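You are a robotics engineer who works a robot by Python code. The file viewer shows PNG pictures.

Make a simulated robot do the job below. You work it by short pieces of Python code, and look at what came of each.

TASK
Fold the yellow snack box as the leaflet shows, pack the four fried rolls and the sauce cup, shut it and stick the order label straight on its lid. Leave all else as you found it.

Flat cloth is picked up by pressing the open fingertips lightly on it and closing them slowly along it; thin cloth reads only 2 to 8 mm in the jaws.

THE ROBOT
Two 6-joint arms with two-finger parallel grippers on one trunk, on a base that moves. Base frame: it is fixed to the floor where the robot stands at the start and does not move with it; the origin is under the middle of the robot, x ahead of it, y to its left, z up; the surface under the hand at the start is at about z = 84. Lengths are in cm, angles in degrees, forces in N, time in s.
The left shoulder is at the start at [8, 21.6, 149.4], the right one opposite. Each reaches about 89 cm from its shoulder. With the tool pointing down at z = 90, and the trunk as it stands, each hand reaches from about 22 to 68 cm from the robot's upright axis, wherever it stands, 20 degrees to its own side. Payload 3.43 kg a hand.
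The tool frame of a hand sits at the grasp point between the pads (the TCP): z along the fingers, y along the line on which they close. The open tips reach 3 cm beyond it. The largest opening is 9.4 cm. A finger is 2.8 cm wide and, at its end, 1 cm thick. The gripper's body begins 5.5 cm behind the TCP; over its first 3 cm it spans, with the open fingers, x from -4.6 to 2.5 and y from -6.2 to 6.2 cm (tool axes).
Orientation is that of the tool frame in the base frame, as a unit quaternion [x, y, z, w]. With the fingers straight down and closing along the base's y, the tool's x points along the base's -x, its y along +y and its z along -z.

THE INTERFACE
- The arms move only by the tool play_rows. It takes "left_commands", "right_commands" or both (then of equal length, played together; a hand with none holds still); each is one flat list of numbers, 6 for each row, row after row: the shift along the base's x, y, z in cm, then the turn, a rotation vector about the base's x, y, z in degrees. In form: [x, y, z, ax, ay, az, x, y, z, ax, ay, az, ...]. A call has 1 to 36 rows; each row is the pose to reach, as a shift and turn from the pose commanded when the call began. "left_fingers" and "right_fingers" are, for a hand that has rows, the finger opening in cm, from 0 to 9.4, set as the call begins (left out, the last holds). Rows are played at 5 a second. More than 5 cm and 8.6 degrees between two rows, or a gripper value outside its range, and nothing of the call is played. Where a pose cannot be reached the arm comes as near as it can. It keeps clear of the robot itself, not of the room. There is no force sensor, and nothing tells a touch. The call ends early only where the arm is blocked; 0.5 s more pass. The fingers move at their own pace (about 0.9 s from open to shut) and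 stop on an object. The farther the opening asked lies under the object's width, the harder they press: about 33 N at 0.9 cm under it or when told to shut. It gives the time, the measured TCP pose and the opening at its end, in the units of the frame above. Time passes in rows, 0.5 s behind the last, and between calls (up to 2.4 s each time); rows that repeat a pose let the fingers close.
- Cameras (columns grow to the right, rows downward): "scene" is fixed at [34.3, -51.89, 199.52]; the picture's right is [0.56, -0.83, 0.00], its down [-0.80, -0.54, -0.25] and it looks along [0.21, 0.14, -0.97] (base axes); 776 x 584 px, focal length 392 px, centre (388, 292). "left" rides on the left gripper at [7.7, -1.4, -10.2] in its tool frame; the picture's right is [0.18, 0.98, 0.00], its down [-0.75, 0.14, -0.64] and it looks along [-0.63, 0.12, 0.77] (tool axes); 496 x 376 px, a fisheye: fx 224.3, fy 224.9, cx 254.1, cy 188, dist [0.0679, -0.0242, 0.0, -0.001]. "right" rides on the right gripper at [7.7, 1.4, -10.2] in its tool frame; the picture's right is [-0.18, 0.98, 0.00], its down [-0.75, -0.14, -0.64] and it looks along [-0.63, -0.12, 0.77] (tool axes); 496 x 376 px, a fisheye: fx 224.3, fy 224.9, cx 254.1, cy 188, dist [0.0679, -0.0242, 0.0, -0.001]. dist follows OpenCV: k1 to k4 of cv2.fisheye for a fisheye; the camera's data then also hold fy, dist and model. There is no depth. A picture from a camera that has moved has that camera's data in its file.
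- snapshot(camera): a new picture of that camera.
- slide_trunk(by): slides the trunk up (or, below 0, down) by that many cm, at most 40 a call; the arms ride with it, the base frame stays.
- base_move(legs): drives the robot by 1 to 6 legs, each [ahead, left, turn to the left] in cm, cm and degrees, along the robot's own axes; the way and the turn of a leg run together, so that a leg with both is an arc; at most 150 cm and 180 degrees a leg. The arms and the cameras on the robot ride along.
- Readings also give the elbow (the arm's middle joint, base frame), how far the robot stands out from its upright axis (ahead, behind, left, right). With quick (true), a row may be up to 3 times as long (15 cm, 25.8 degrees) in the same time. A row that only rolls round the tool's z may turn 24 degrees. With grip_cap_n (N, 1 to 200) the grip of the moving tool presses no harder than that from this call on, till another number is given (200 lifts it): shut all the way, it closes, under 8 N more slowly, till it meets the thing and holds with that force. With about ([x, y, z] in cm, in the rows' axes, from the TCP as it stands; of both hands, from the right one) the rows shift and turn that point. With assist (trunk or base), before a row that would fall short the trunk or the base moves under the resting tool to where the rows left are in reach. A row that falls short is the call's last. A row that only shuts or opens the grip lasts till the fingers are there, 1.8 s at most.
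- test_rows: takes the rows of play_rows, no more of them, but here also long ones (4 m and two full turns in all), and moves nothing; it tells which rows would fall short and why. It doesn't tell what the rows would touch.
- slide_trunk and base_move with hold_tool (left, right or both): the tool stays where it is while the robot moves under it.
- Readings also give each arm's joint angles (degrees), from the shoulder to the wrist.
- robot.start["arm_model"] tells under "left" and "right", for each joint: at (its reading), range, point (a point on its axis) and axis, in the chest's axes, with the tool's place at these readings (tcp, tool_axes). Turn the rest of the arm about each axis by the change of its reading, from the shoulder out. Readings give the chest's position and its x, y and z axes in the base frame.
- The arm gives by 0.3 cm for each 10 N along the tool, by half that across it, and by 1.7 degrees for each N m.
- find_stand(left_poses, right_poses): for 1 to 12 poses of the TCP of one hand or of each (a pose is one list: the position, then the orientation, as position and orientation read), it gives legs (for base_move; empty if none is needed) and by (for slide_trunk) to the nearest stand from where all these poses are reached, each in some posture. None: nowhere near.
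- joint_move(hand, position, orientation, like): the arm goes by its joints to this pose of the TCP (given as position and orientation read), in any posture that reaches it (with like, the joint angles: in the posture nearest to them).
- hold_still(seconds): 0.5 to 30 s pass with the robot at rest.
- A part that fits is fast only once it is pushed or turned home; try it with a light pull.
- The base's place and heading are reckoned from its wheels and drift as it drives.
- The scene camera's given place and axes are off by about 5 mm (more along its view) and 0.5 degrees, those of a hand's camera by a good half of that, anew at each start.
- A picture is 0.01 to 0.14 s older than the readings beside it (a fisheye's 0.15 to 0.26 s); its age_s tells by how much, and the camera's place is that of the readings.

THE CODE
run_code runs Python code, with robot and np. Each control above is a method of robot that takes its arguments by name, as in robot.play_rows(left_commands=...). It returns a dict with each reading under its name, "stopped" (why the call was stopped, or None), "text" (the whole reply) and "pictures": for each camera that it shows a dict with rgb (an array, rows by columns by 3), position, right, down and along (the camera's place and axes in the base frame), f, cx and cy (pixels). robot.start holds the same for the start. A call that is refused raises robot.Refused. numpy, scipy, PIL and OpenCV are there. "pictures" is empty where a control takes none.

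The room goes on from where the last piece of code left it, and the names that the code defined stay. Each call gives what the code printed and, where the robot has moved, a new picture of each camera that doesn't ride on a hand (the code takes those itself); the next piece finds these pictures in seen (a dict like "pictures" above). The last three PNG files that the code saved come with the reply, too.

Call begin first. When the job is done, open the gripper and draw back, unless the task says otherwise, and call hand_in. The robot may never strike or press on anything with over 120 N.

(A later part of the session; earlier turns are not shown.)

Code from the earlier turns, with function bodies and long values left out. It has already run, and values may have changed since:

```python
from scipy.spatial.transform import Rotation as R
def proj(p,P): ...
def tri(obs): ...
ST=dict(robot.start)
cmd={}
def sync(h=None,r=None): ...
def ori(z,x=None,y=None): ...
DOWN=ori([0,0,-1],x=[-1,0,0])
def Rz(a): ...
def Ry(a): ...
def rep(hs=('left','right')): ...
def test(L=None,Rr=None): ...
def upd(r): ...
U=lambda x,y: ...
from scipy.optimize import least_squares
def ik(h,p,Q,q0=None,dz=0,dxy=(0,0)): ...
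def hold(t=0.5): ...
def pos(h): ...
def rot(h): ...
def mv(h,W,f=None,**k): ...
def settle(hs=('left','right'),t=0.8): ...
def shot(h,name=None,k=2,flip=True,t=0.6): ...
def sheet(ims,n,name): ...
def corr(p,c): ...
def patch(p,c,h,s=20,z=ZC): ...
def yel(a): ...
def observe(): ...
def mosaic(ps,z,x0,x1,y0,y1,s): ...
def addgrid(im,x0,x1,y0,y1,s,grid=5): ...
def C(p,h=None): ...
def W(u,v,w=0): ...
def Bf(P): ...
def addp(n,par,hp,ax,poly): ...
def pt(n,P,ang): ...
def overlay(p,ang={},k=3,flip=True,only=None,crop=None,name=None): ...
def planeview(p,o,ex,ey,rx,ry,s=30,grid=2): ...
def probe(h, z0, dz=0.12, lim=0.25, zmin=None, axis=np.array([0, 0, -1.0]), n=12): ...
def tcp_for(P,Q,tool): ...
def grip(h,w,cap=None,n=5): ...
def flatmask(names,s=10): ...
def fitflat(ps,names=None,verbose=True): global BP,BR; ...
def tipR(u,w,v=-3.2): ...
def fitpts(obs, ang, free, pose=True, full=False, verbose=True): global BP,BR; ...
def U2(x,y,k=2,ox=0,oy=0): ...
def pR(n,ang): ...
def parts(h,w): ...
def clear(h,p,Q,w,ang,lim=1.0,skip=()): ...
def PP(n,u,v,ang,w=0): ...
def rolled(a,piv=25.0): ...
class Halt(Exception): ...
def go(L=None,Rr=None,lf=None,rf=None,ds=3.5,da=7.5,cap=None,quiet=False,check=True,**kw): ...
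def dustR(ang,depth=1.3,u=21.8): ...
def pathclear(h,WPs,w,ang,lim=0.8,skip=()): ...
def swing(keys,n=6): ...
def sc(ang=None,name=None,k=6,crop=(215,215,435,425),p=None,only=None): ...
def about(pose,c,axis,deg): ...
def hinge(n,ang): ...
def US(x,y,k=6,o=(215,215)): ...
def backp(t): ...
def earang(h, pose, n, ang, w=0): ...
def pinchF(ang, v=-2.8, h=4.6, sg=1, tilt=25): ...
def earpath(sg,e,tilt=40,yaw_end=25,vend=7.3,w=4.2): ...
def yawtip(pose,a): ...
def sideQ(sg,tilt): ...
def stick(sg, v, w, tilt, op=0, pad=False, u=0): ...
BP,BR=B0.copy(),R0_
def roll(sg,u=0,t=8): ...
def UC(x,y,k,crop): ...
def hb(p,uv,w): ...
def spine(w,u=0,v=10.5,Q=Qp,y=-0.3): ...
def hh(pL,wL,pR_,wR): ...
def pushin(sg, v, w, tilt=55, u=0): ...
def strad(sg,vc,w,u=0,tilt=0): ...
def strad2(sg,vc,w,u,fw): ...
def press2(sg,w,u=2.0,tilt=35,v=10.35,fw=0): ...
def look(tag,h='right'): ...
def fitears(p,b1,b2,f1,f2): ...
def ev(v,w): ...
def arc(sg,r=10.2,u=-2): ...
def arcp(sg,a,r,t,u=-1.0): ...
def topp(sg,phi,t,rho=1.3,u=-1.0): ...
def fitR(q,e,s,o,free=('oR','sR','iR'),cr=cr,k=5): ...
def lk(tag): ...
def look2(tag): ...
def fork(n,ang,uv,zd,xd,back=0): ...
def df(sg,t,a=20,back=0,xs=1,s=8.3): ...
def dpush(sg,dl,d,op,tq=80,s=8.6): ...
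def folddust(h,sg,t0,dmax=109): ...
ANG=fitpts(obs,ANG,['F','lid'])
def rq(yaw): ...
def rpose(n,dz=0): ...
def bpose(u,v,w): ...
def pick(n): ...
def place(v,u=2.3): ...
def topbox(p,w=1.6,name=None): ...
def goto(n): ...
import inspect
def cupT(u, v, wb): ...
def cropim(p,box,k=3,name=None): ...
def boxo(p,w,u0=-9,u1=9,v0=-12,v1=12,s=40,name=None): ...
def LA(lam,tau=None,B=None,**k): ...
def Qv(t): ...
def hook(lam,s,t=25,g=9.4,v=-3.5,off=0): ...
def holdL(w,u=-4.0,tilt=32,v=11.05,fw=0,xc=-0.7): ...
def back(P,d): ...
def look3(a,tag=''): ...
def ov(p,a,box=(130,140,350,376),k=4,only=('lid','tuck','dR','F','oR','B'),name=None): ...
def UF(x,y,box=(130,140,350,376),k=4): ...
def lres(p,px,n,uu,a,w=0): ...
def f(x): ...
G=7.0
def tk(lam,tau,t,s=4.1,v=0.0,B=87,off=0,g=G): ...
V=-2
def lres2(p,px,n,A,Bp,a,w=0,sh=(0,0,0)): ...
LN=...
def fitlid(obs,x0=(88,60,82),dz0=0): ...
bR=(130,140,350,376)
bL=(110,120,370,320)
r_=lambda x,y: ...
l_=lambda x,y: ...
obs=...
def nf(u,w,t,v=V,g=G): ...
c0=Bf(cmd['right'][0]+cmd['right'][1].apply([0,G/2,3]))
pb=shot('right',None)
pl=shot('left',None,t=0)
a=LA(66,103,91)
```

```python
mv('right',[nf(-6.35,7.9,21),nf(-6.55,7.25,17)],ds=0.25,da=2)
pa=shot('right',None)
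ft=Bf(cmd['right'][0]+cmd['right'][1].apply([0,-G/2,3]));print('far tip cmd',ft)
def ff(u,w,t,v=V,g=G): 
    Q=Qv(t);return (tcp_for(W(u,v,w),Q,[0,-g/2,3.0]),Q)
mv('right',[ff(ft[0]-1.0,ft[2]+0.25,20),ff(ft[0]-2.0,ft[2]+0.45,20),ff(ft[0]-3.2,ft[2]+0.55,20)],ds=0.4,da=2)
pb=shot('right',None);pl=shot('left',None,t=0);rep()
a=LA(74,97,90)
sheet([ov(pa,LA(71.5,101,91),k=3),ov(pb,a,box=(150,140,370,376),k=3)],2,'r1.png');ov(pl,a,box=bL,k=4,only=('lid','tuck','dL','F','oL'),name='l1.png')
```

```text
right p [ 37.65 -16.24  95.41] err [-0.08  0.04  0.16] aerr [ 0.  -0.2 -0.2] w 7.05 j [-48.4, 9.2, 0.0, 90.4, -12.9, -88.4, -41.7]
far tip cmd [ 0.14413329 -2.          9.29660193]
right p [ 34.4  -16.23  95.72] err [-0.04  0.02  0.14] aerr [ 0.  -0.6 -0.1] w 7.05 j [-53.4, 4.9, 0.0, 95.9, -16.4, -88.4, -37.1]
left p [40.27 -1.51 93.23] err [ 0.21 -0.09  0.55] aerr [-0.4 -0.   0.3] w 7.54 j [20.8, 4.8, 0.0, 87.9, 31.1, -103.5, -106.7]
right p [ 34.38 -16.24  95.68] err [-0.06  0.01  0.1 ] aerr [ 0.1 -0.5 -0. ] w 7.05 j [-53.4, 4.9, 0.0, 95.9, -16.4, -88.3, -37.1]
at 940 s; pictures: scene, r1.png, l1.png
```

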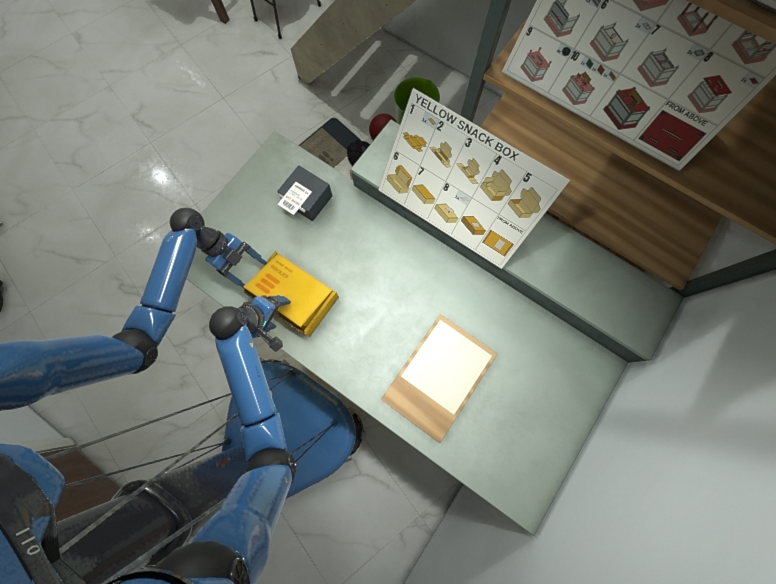

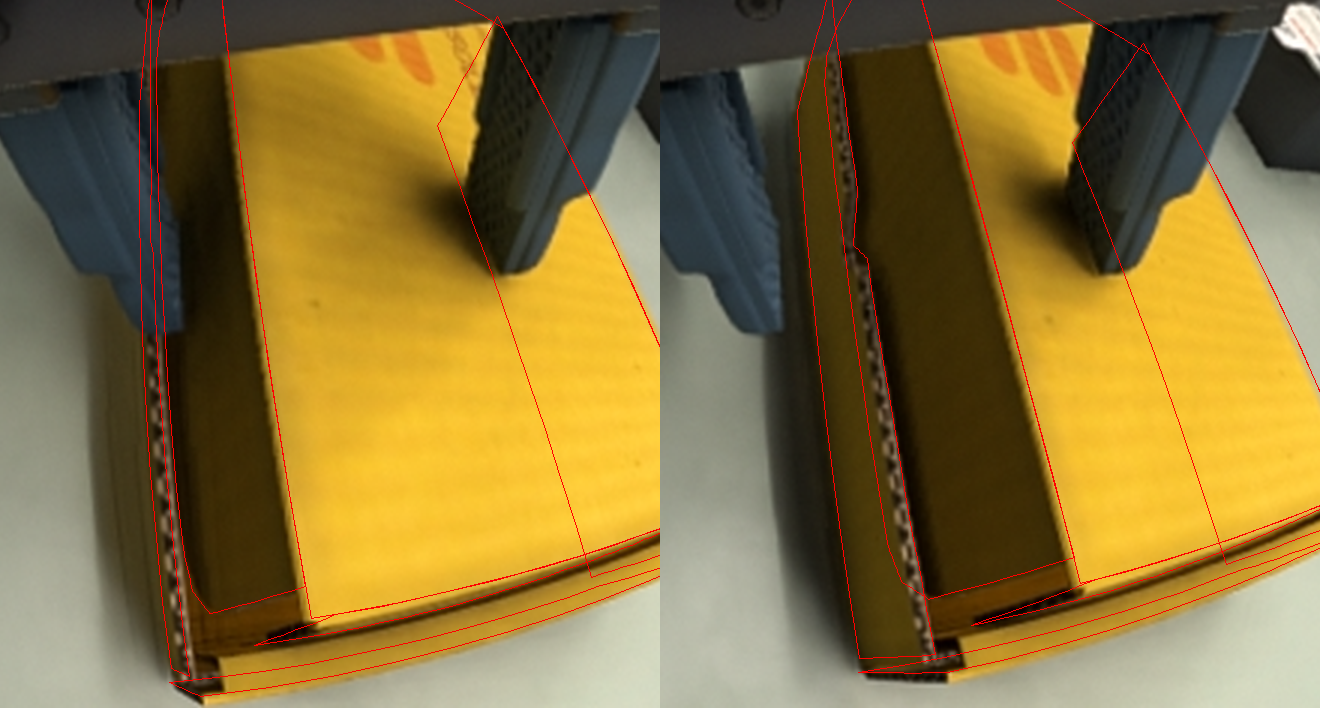

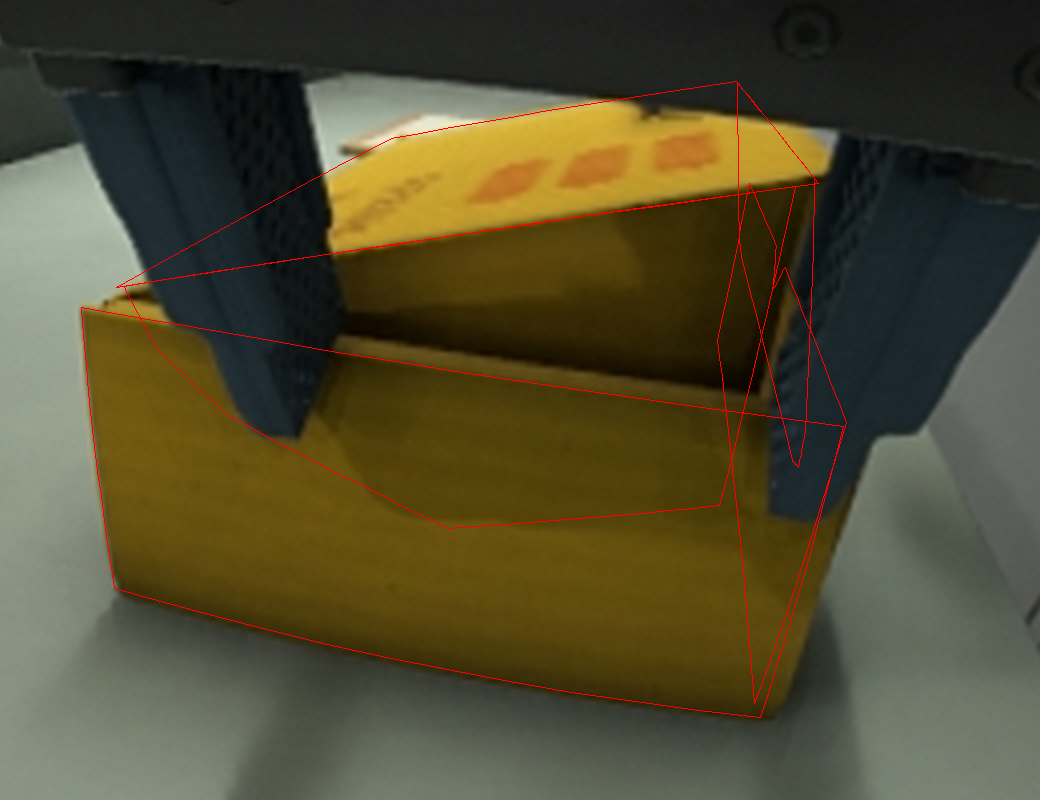

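```python
mv('right',[ff(-3.3,8.8,20),ff(-3.42,7.7,20),ff(-3.45,7.2,20)],ds=0.3,da=2)
print(Bf(pos('right')+rot('right').apply([0,-G/2,3])))
pl0=shot('left',None,t=0.5)
probe('right',0,0.12,0.2,n=9)
print(Bf(pos('right')+rot('right').apply([0,-G/2,3])))
pb=shot('right',None);pl=shot('left',None,t=0);rep()
a=LA(91,88,90)
ov(pb,a,box=(150,140,400,376),k=4,name='r1.png');sheet([cropim(pl0,(110,120,370,260),4),cropim(pl,(110,120,370,260),4)],1,'l1.png')
```

```text
right p [ 33.9  -16.28  93.23] err [-0.15 -0.04  0.3 ] aerr [ 0.1 -0.5 -0.2] w 7.04 j [-53.9, 4.4, 0.0, 91.8, -16.6, -84.2, -35.2]
[-3.58050924 -2.05100559  7.5373574 ]
  cmd [ 34.05 -16.24  92.81] at [ 33.92 -16.19  92.97] lag -0.02
  cmd [ 34.05 -16.24  92.69] at [ 33.76 -16.15  92.96] lag 0.09
  cmd [ 34.05 -16.24  92.57] at [ 33.86 -16.19  92.66] lag -0.09
  cmd [ 34.05 -16.24  92.45] at [ 33.86 -16.33  92.58] lag -0.05
  cmd [ 34.05 -16.24  92.33] at [ 33.89 -16.28  92.49] lag -0.02
  cmd [ 34.05 -16.24  92.21] at [ 33.86 -16.28  92.32] lag -0.07
  cmd [ 34.05 -16.24  92.09] at [ 33.85 -16.28  92.32] lag 0.05
  cmd [ 34.05 -16.24  91.97] at [ 33.83 -16.28  92.27] lag 0.12
  cmd [ 34.05 -16.24  91.85] at [ 33.83 -16.28  92.27] lag 0.24
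[-3.64351947 -2.04939318  6.59658562]
left p [40.27 -1.52 93.23] err [ 0.21 -0.1   0.55] aerr [-0.5 -0.1  0.3] w 7.54 j [20.8, 4.9, 0.0, 87.8, 31.0, -103.5, -106.7]
right p [ 33.96 -16.23  92.26] err [-0.09  0.01  0.41] aerr [ 0.  -0.8 -0.1] w 7.07 j [-54.1, 4.4, 0.0, 90.1, -17.0, -82.5, -34.6]
at 947 s; pictures: scene, r1.png, l1.png
```

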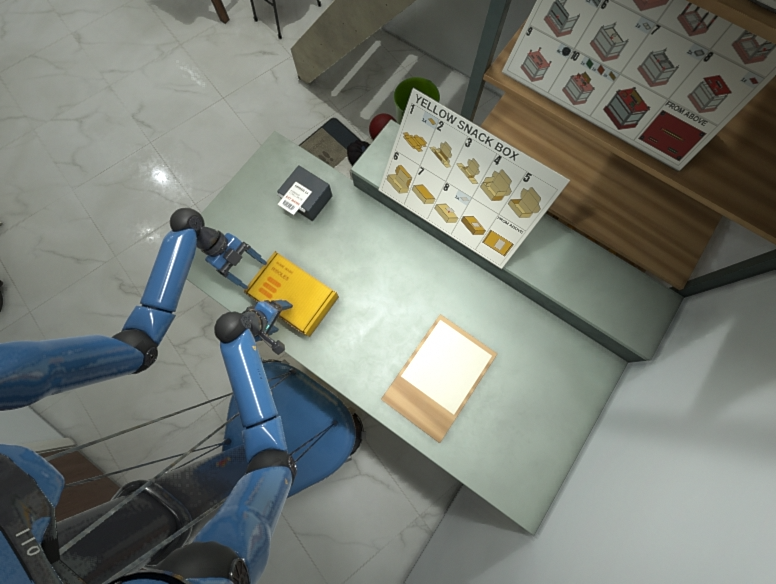

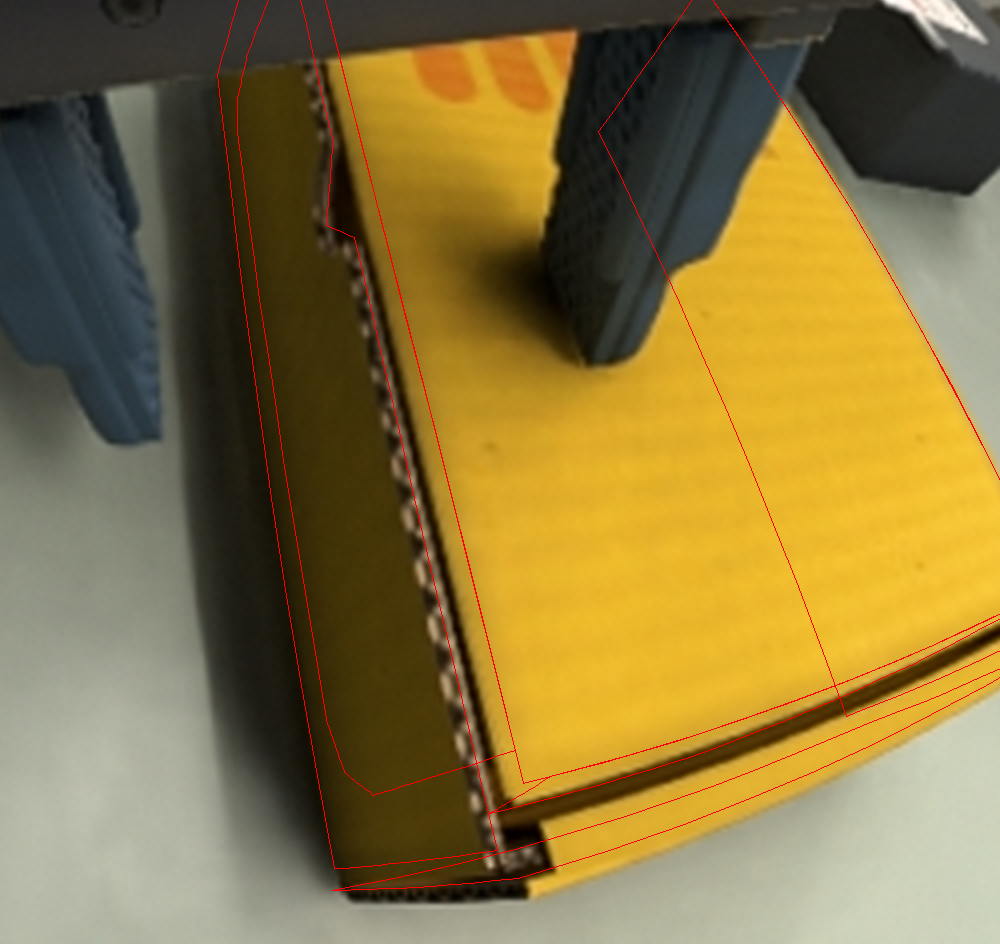

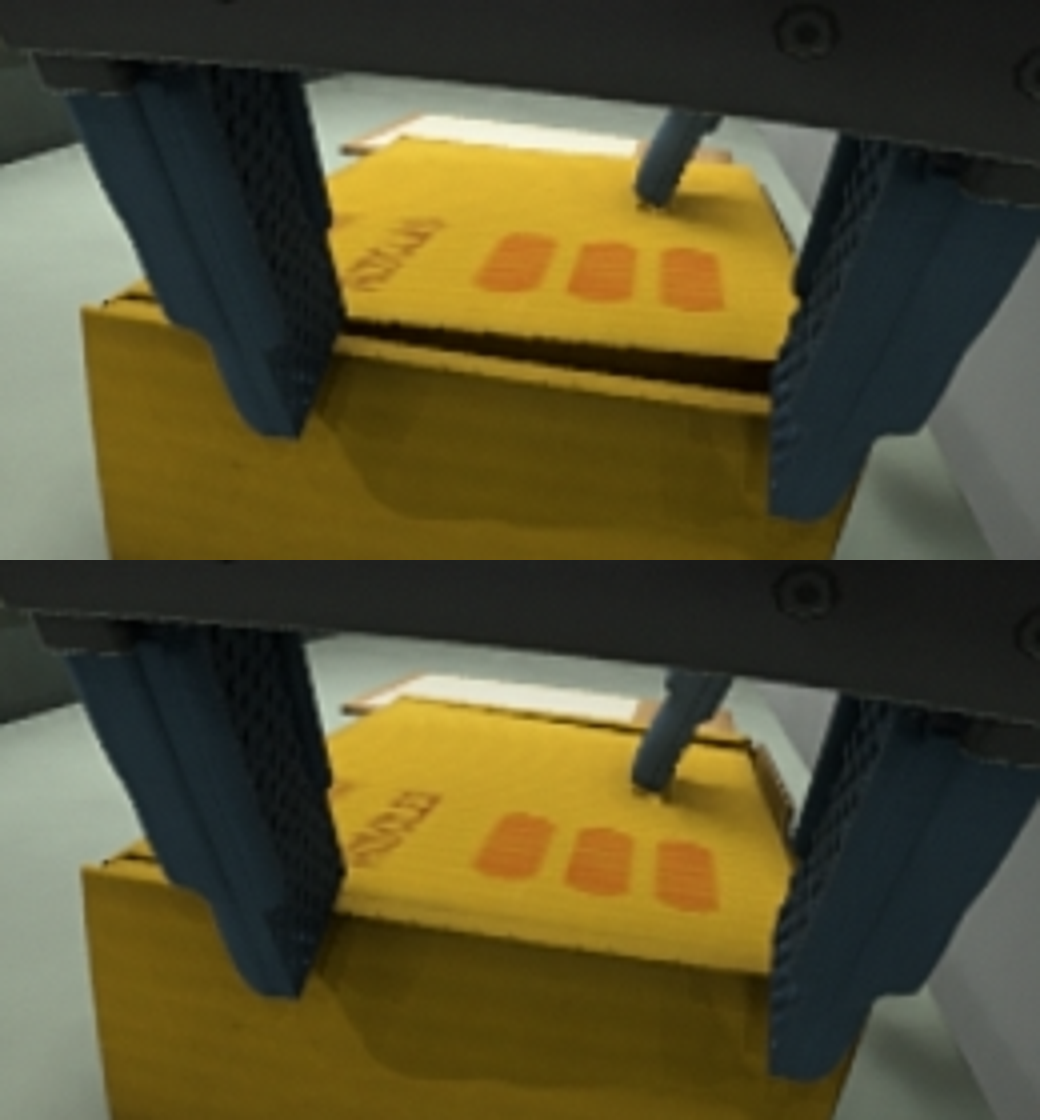

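```python
hold(2.0)
mv('right',[ff(-3.45,7.4,20)],ds=0.15)
pl0=shot('left',None,t=0.6)
mv('right',[ff(-3.45,10.5,20)],ds=0.5)
hold(3)
pb=shot('right',None);pl=shot('left',None,t=0);rep()
cropim(pb,(150,140,400,376),4,'r1.png');sheet([cropim(pl0,(110,120,370,260),4),cropim(pl,(110,120,370,260),4)],1,'l1.png')
```

```text
right p [ 33.94 -16.18  93.25] err [-0.11  0.06  0.12] aerr [-0.1 -0.1 -0.2] w 7.0 j [-53.8, 4.6, 0.0, 91.8, -16.5, -84.6, -35.5]
right p [ 33.98 -16.11  96.32] err [-0.07  0.13  0.09] aerr [ 0.  -0.3 -0.1] w 7.0 j [-53.8, 4.8, 0.0, 97.0, -16.4, -89.8, -37.0]
left p [40.27 -1.51 93.22] err [ 0.21 -0.09  0.54] aerr [-0.4 -0.1  0.3] w 7.54 j [20.8, 4.8, 0.0, 87.9, 31.0, -103.5, -106.6]
right p [ 33.98 -16.11  96.3 ] err [-0.07  0.13  0.07] aerr [-0.  -0.2 -0.2] w 7.0 j [-53.8, 4.8, 0.0, 96.9, -16.4, -89.8, -37.0]
at 957 s; pictures: scene, r1.png, l1.png
```

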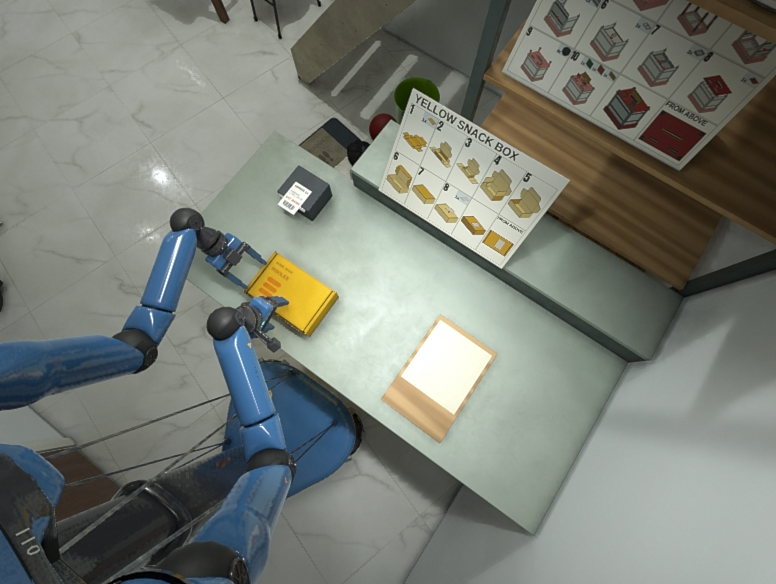

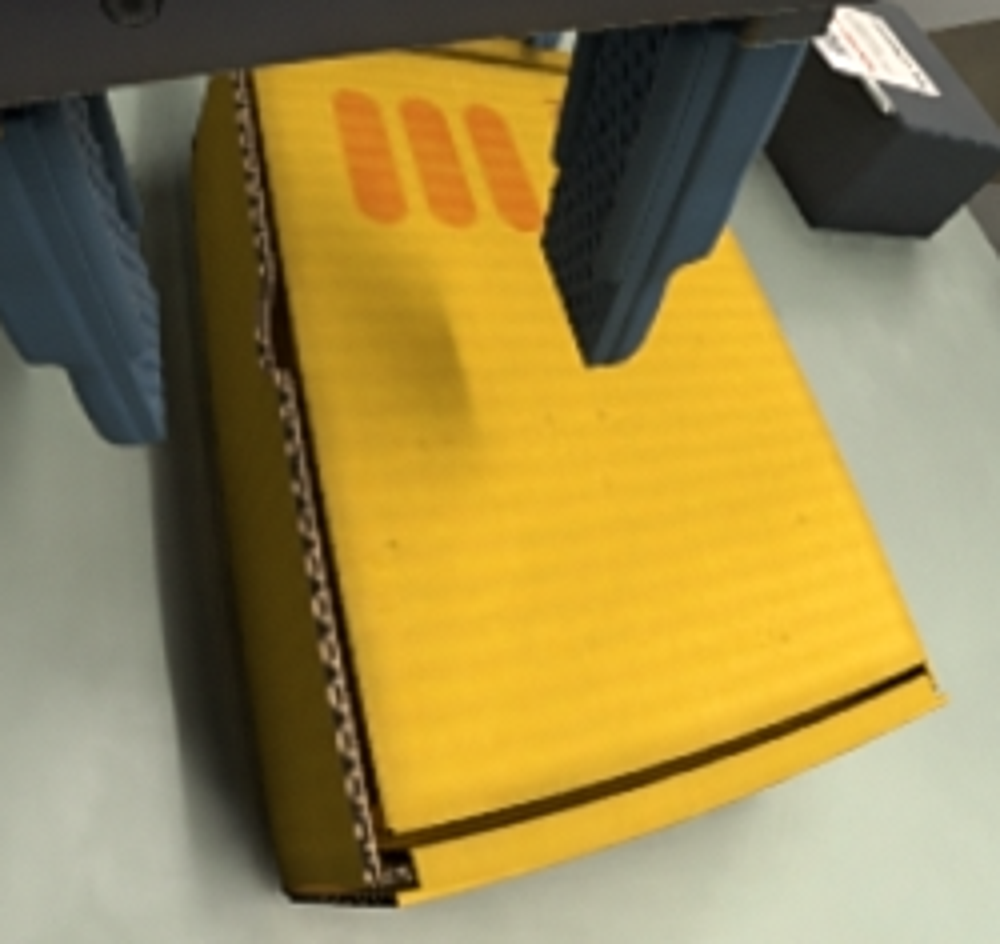

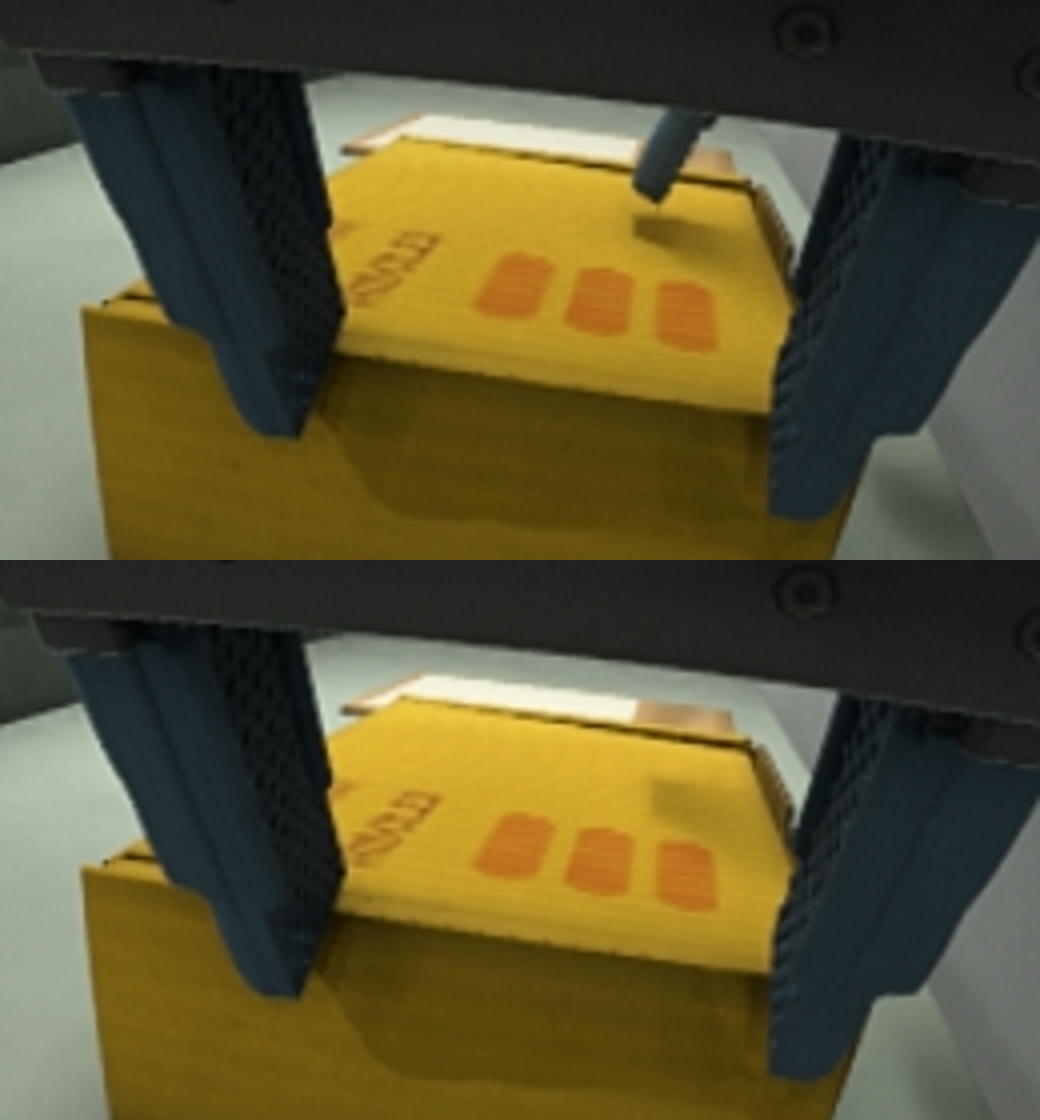

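```python
ANG.update(LA(92,88,90));ANG['dL']=88;ANG['dR']=88
mv('left',[holdL(7.6,-1.9,v=10.8)],ds=0.25)
mv('left',[holdL(12,-1.9,v=14)],ds=1.5)
mv('right',[ff(-3.45,14,20,v=-4),(np.array([38,-45,102.]),Qv(20))],ds=3)
Q=Ry(-25)*DOWN
print(test([(np.array([48,3.5,103.]),Ry(-18)*DOWN*Rz(0))],None)['text'])
mv('left',[(np.array([44,3.5,101.]),Ry(-20)*Rz(60)*DOWN),(np.array([54,3.5,101.]),Q)],f=9.0)
q1=shot('left','q1.png',2)
```

```text
left p [40.13 -1.4  93.87] err [ 0.07 -0.08 -0.01] aerr [-0.2  0.2  0.3] w 7.53 j [20.7, 4.6, 0.0, 89.6, 30.8, -104.8, -105.7]
left p [40.21  1.79 98.25] err [ 0.11 -0.09 -0.03] aerr [-0.2  0.2  0.2] w 7.53 j [24.8, 6.7, 0.0, 94.9, 31.5, -113.2, -105.3]
right p [ 37.82 -45.08 102.23] err [-0.18 -0.08  0.23] aerr [-0.  -0.2 -0.2] w 7.0 j [-4.9, -12.1, 0.0, 125.6, -2.0, -93.3, -84.8]
every row is in reach
every row is in reach
left p [ 54.07   3.49 101.05] err [ 0.07 -0.01  0.05] aerr [-0.2 -0.1  0.3] w 9.06 j [10.4, 10.9, 0.0, 96.7, 4.5, -82.8, -9.7]
at 970 s; pictures: scene, q1.png
```

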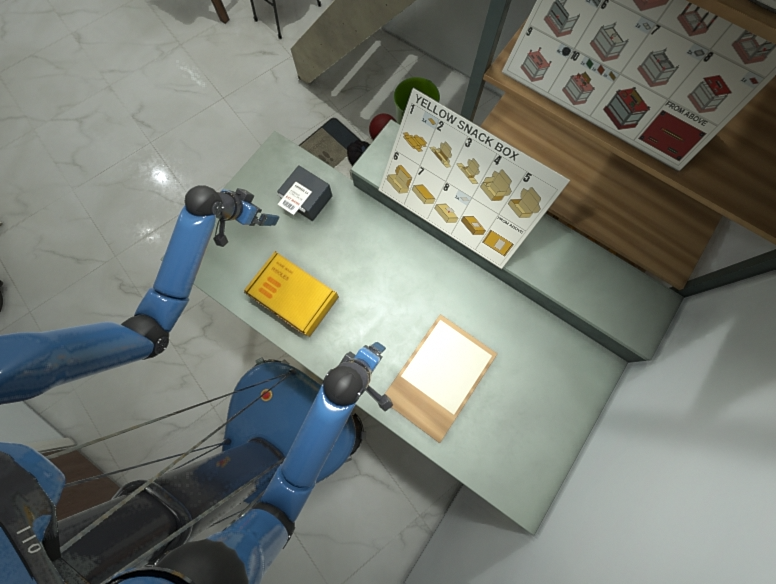

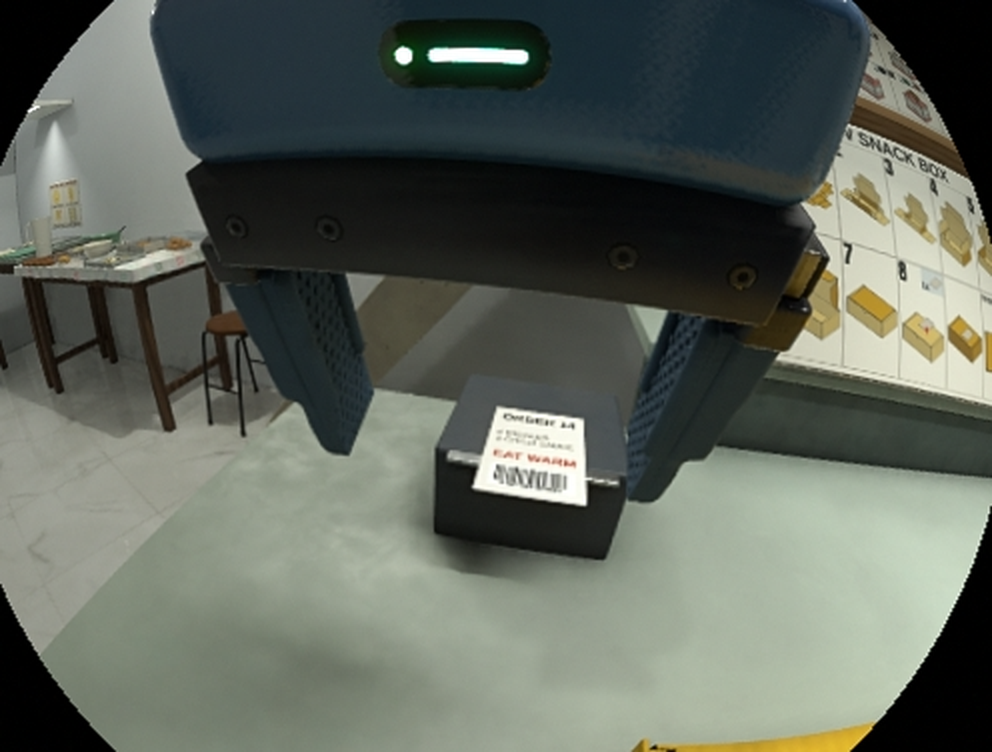

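```python
mv('left',[(np.array([63,3.0,98.5]),Ry(-18)*DOWN)])
q2=shot('left','q2.png',2)
mv('left',[(np.array([54,3.0,97.]),Ry(-35)*DOWN),(np.array([54.5,3.0,95.]),Ry(-50)*DOWN)])
q3=shot('left','q3.png',2)
```

```text
left p [63.12  3.13 98.54] err [0.12 0.13 0.04] aerr [-0.2 -0.1  0.4] w 9.06 j [7.6, 29.3, 0.0, 66.2, 2.4, -77.6, -7.5]
left p [54.55  2.92 94.91] err [ 0.05 -0.08 -0.09] aerr [-0.4 -0.2  0.2] w 9.06 j [11.4, -0.1, 0.0, 89.3, 13.8, -40.5, -17.5]
at 973 s; pictures: scene, q2.png, q3.png
```

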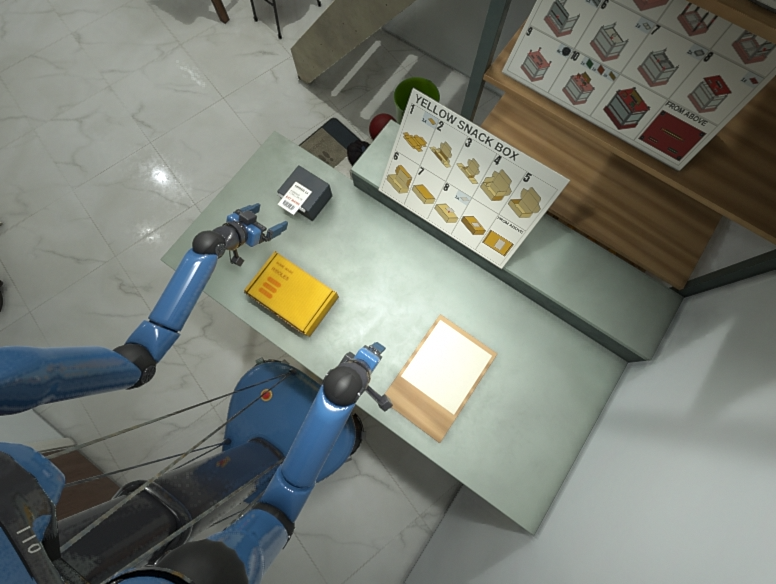

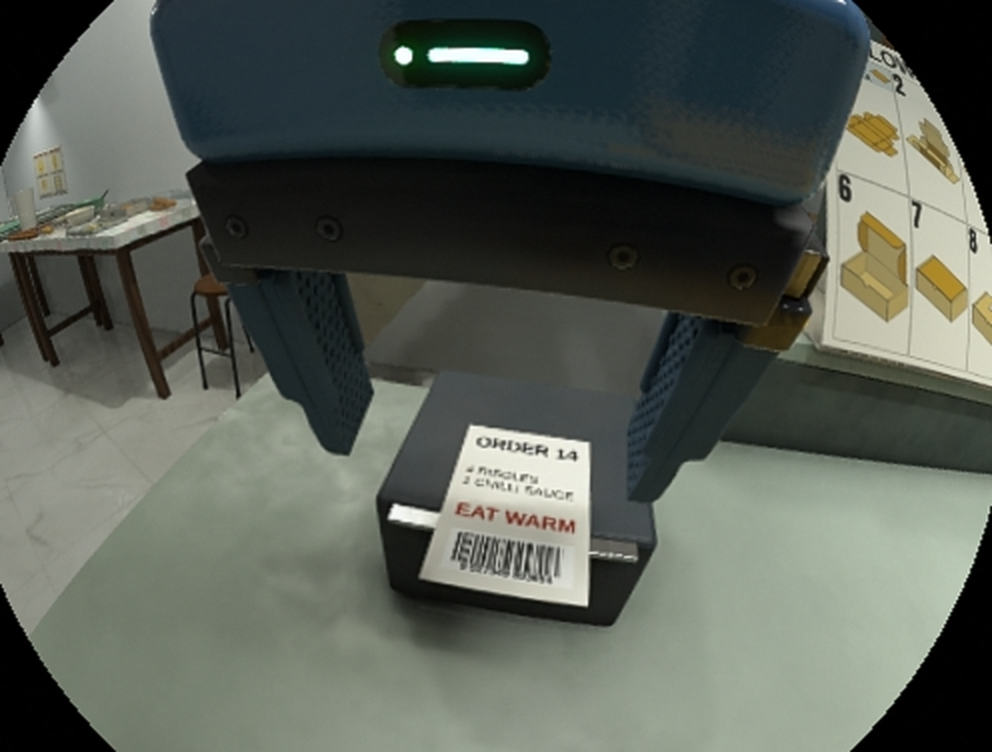

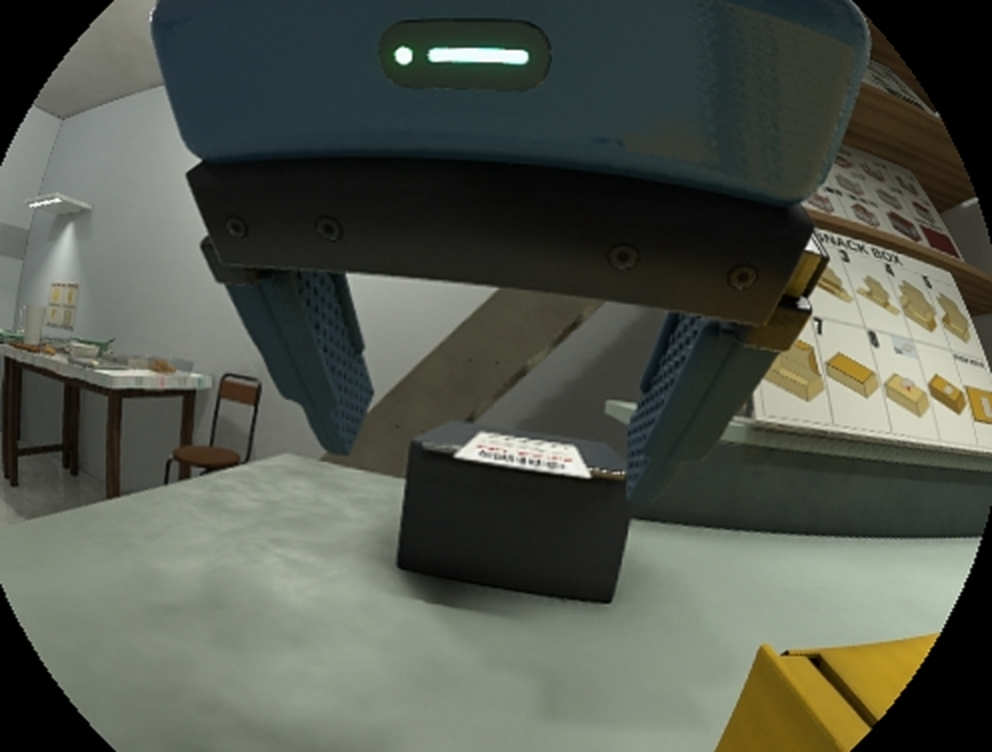

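```python
b1=(220,190,320,270);b2=(190,200,330,320);b3=(200,200,320,260)
i1=cropim(q1,b1,8);i2=cropim(q2,b2,7);i3=cropim(q3,b3,8)
i1.save('q1c.png');i2.save('q2c.png');i3.save('q3c.png')
```

```text
at 973 s; pictures: q1c.png, q2c.png, q3c.png
```

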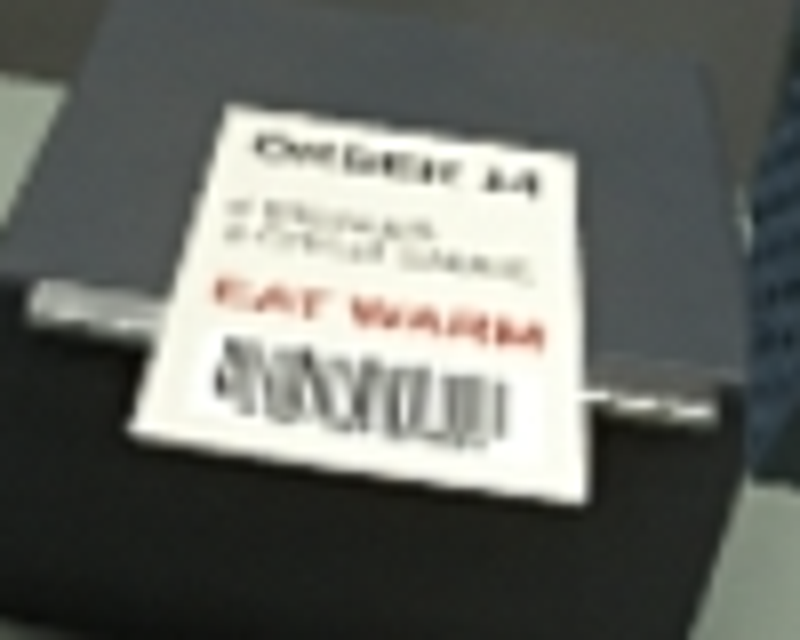

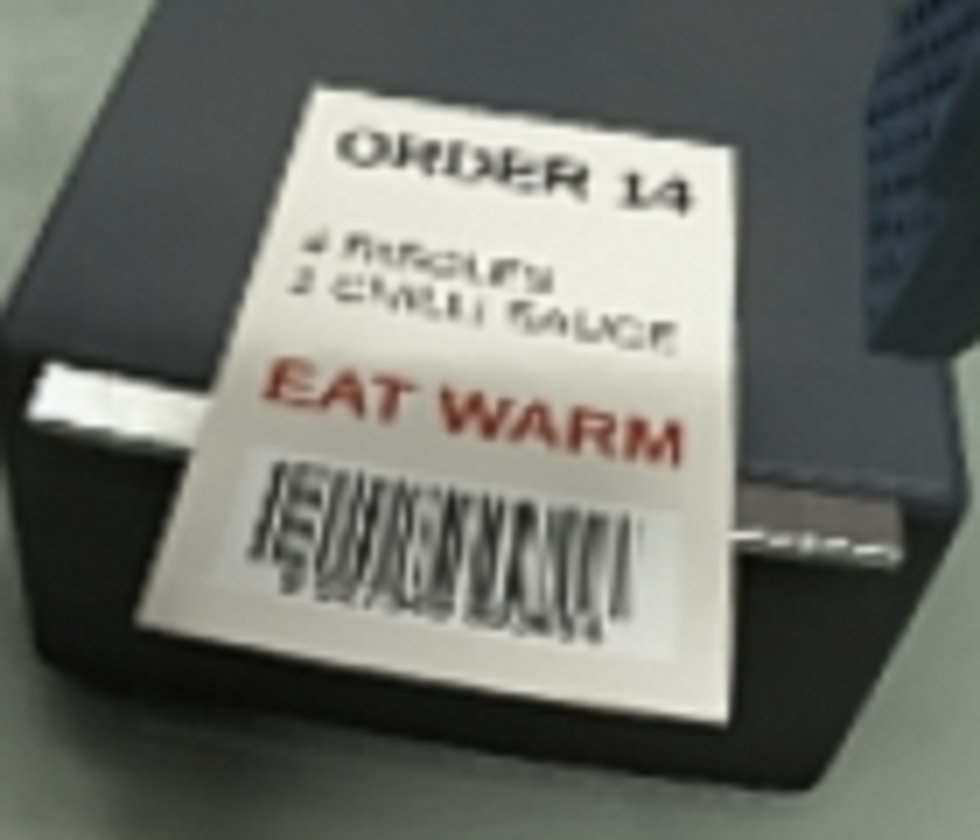

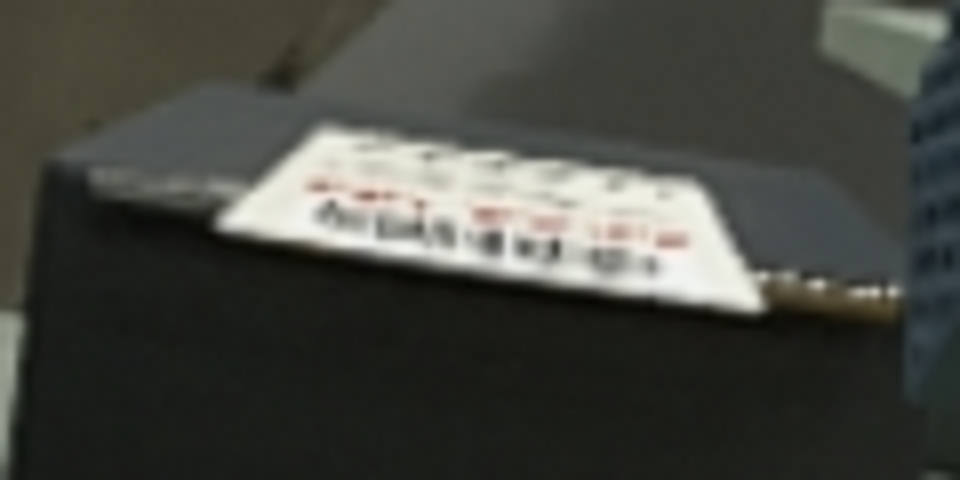

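```python
pts={'FL':((226,103),(314,85),(322,124)),'FR':((576,153),(735,147),(701,177)),'NR':((587,503),(728,723),(768,312)),'NL':((129,432),(135,623),(213,228)),
 'barL':((27,320),(26,416),(90,190)),'barR':((718,420),(902,560),None)}
LP={}
for k,v in pts.items():
    o=[(C(p),*UF(*xy,b,kk)) for p,xy,b,kk in zip((q1,q2,q3),v,(b1,b2,b3),(8,7,8)) if xy]
    X,r=tri(o);LP[k]=X;print(k,X.round(2),np.round(r,1))
for a,b in (('NL','NR'),('FL','FR'),('NL','FL'),('NR','FR')):
    d=LP[b]-LP[a];print(a,b,np.linalg.norm(d).round(2),np.degrees(np.arctan2(d[1],d[0])).round(2))
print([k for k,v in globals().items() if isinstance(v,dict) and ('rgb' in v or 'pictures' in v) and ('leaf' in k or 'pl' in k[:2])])
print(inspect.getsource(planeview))
```

```text
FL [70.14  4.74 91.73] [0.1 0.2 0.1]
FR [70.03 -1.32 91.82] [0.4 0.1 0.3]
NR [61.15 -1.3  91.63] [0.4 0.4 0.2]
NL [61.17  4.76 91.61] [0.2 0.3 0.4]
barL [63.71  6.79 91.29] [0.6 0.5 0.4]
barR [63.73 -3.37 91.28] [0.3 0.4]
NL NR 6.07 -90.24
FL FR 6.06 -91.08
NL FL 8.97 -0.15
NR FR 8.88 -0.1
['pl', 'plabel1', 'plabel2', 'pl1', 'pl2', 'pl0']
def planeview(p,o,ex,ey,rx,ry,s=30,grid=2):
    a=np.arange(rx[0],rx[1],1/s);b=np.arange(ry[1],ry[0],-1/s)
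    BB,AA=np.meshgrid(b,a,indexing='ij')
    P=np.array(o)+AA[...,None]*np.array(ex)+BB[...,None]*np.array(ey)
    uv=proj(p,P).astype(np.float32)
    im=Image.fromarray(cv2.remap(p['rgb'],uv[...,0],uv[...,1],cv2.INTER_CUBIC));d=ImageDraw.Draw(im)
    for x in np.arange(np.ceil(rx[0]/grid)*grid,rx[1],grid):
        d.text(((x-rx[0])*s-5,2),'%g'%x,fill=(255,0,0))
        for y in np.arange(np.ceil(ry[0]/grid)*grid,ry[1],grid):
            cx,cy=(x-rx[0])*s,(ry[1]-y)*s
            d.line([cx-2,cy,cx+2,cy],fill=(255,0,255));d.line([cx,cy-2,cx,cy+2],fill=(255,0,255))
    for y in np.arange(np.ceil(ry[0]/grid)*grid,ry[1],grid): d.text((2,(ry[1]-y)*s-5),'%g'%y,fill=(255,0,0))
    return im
at 973 s; pictures: none, as the robot has not moved
```

```python
LC=np.array([65.63,1.72,91.66]);LR=Rz(-0.15)
def pinchL(psi,depth=1.45,yo=0.0):
    z=Rz(-psi).apply([1,0,0]);Q=LR*ori(z,y=[0,0,1]);return (tcp_for(LC+LR.apply([-4.5+depth,yo,0]),Q,[0,0,3.0]),Q)
def rel(P): return (LR.inv().apply(P[0]-LC),LR.inv()*P[1])
def layL(RP,pitch=11,dz=0,u=0.1,v=-1.7):
    Rl=BR*Ry(pitch);far=W(u+4.5,v,6.95+dz);c=far-Rl.apply([4.5,0,0])
    return (c+Rl.apply(RP[0]),Rl*RP[1])
print(ST.keys() if hasattr(ST,'keys') else '')
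for psi in (0,15,25,35):
    P=pinchL(psi);Lp=layL(rel(P))
    f=lambda P:[list(map(float,P[0]))+list(map(float,P[1].as_quat()))]
    print(psi,P[0].round(1),Lp[0].round(1),clear('left',*back(P,3),3,ANG,1.5),clear('left',*Lp,0.3,ANG,1.5))
    for nm,ps in(('pinch',f(back(P,3))+f(P)),('lay',f(Lp)+f(back(Lp,3))),('both',f(P)+f(Lp)+f(back(Lp,3)))):
        r=robot.find_stand(left_poses=ps);print('   ',nm,r['text'][:200])
```

```text
dict_keys(['stopped', 'text', 'time', 'left_position', 'left_orientation', 'left_grip_width', 'left_joint angles', 'left_elbow', 'right_position', 'right_orientation', 'right_grip_width', 'right_joint angles', 'right_elbow', 'trunk travel left (down, up)', 'robot x, y, heading', 'stands out', 'chest position', 'chest axes', 'pictures', 'arm_model', "right joints allow a turn about the tool's z of", 'right hand out of reach, approached as far as the arm can', "left joints allow a turn about the tool's z of", 'left hand out of reach, approached as far as the arm can'])
0 [59.6  1.7 91.7] [ 36.1 -16.   93.1] ['lump/B 0.9', 'lump/eBL 0.7', 'lump/oL 0.5', 'lump/sL 0.5', 'lump/iL 1.2'] ['fin-/F 0.6', 'tip-/lid 0.5', 'fin-/lid 0.6', 'tip-/tuck 1.5', 'fin-/tuck 0.8']
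    pinch legs: []
by: -20.0
    lay legs: []
by: 0.0
    both legs: []
by: -20.0
15 [59.7  2.5 91.7] [ 36.2 -15.2  93.1] [] ['fin-/F 0.6', 'tip-/lid 0.5', 'fin-/lid 0.5', 'tip-/tuck 1.4', 'fin-/tuck 0.8']
    pinch legs: []
by: -20.0
    lay legs: []
by: 0.0
    both legs: []
by: -20.0
25 [59.9  3.  91.7] [ 36.3 -14.7  93. ] [] ['fin-/F 0.6', 'tip-/lid 0.4', 'fin-/lid 0.5', 'tip-/tuck 1.4', 'fin-/tuck 0.8']
    pinch legs: []
by: -20.0
    lay legs: []
by: 0.0
    both legs: []
by: -20.0
35 [60.1  3.5 91.7] [ 36.6 -14.2  93. ] [] ['fin-/F 0.6', 'body/F 1.1', 'tip-/lid 0.4', 'fin-/lid 0.4', 'tip-/tuck 1.4', 'fin-/tuck 0.8']
    pinch legs: []
by: -30.0
    lay legs: []
by: 0.0
    both legs: [[0.0, 7.5, 0.0]]
by: -20.0
at 973 s; pictures: scene
```

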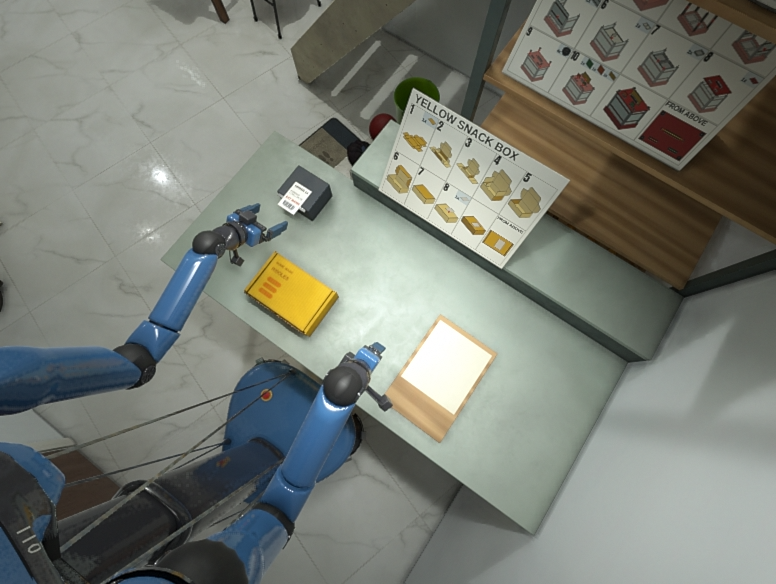

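```python
PSI=18
PK=pinchL(PSI)
def pitched(P,a): 
    ax=P[1].apply([1,0,0]);return R.from_rotvec(ax*np.radians(a))*P[1]
Qp=pitched(PK,35);print(Qp.apply([0,0,1]),Qp.apply([1,0,0]))
WL=[(np.array([51,7,101.]),Ry(-50)*DOWN),(np.array([51,7,101.]),Qp)]
WRr=[(np.array([42,-50,122.]),Qv(55))]
print(test(WL,None)['text'],test(None,WRr)['text'])
pathclear('left',WL,9,ANG,2)
mv('left',WL,f=3.0);mv('right',WRr,f=0.0)
r=robot.slide_trunk(by=-19,hold_tool='left');upd(r);print(r['text'][:300]);sync('left');sync('right');rep();print(ST['chest position'],ST['left_elbow'])
```

```text
[ 0.77839452 -0.25517061 -0.57357644] [ 3.11505793e-01  9.50244253e-01 -5.55111512e-17]
every row is in reach
right hand would fall short: row 1 (row 1: joint 3 at its end (1 is at the shoulder); short by 3.1 cm and 5.0 degrees; no clear posture reaches the last pose from here; it does with the base 0.0 cm ahead and 10.0 to the left; it does with the tool turned by [0.0, -15.0, 0.0] degrees about the base axes; with assist the robot looks for a place from which the rows are in reach)
every row is in reach right hand would fall short: row 1 (row 1: joint 3 at its end (1 is at the shoulder); short by 3.1 cm and 5.0 degrees; no clear posture reaches the last pose from here; it does with the base 0.0 cm ahead and 10.0 to the left; it does with the tool turned by [0.0, -15.0, 0.0] degrees about the base axes; with assist the robot looks for a place from which the rows are in reach)
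left clear: {}
left p [ 51.13   6.89 101.09] err [ 0.13 -0.11  0.09] aerr [-0.   0.1 -0.1] w 3.04 j [27.6, -1.1, 0.0, 99.0, 42.5, -61.0, -144.6]
Traceback (most recent call last):
  File "code198", line 10, in <module>
    mv('left',WL,f=3.0);mv('right',WRr,f=0.0)
                        ~~^^^^^^^^^^^^^^^^^^^
  File "code11", line 8, in mv
    return go(L=W,lf=f,**k) if h=='left' else go(Rr=W,rf=f,**k)
                                              ~~^^^^^^^^^^^^^^^
  File "code40", line 16, in go
    if 'every row is in reach' not in t: raise Halt('not played (%d of %d): '%(i,n)+t)
                                         ^^^^^^^^^^^^^^^^^^^^^^^^^^^^^^^^^^^^^^^^^^^^^
Halt: not played (0 of 6): right hand would fall short: row 6 (row 6: joint 3 at its end (1 is at the shoulder); short by 3.3 cm and 5.0 degrees; no clear posture reaches the last pose from here; it does with the base 0.0 cm ahead and 10.0 to the left; it does with the tool turned by [0.0, -15.0, 0.0] degrees about the base axes; with assist the robot looks for a place from which the rows are in reach)
at 977 s; pictures: scene
```

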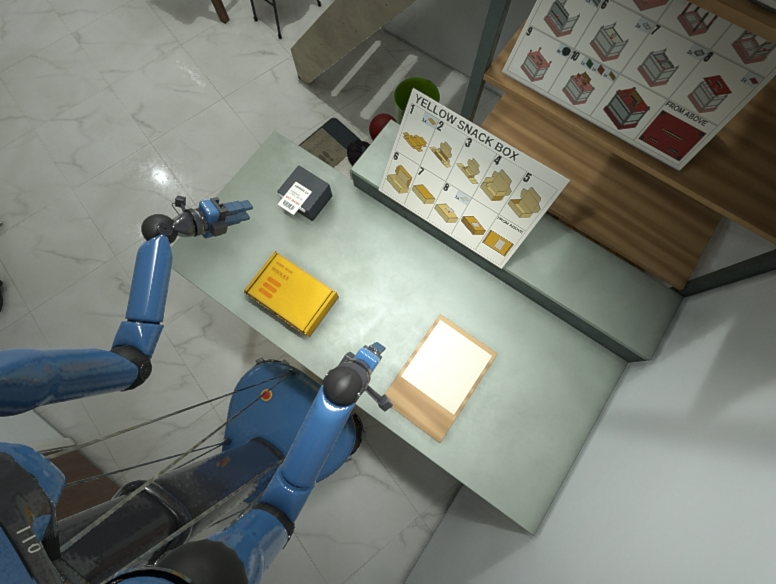

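```python
print([j['range'] for j in robot.start['arm_model']['left']['joints']] if 'joints' in robot.start['arm_model']['left'] else robot.start['arm_model']['left'])
WRr=[(np.array([52,-50,119.]),Qv(62))]
mv('right',WRr,f=0.0)
r=robot.slide_trunk(by=-19,hold_tool='left');upd(r);print(r['text'][:100],r['stopped']);sync('left');sync('right');rep();print(ST['chest position'],ST['left_elbow'])
print(test([(np.array([52,6,97.]),pitched(PK,15)),back(PK,5),PK],None)['text'])
```

```text
{'at': [14.32, 28.18, 0.0, 82.56, 0.0, -110.73, -14.32], 'range': [[-107.0, 107.0], [-66.0, 124.0], [0.0, 0.0], [2.0, 147.0], [-164.0, 164.0], [-115.0, 115.0], [-172.0, 172.0]], 'point': [[7.97, 21.56, 10.21], [7.97, 21.56, 0.02], [12.95, 22.83, -9.56], [27.72, 26.6, -30.17], [38.2, 29.28, -30.03], [57.76, 34.27, -22.39], [57.77, 34.28, -29.39]], 'axis': [[-0.0002, 0.0, 1.0], [0.2474, -0.9689, 0.0001], [0.0, 0.0, 0.0], [0.2474, -0.9689, 0.0001], [-0.9061, -0.2313, -0.3542], [0.2474, -0.9689, 0.0], [-0.0003, -0.0001, 1.0]], 'slides': [False, False, False, False, False, False, False], 'tcp': [57.77, 34.28, -42.89], 'tool_axes': [[-1.0, 0.0, -0.0003], [0.0, 1.0, 0.0001], [0.0003, 0.0001, -1.0]]}
right p [ 51.99 -50.07 119.19] err [-0.01 -0.07  0.19] aerr [-0.1 -0.2  0. ] w 0.03 j [5.1, -2.2, 0.0, 130.2, 4.3, -65.8, -93.9]
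time: 982.3
left_position: [51.13, 6.93, 101.11]
left_orientation: [0.717, 0.521, 0.269, 0.376]
left None
left p [ 51.13   6.93 101.11] err [0. 0. 0.] aerr [0. 0. 0.] w 3.04 j [27.7, 8.5, 0.0, 123.9, 36.2, -88.0, -122.0]
right p [ 51.91 -50.   100.33] err [0. 0. 0.] aerr [0. 0. 0.] w 0.03 j [5.2, -2.2, 0.0, 130.2, 4.4, -65.8, -94.0]
[-3.82, -25.49, 129.53] [12.17, 0.22, 94.11]
every row is in reach
every row is in reach
at 982 s; pictures: scene
```

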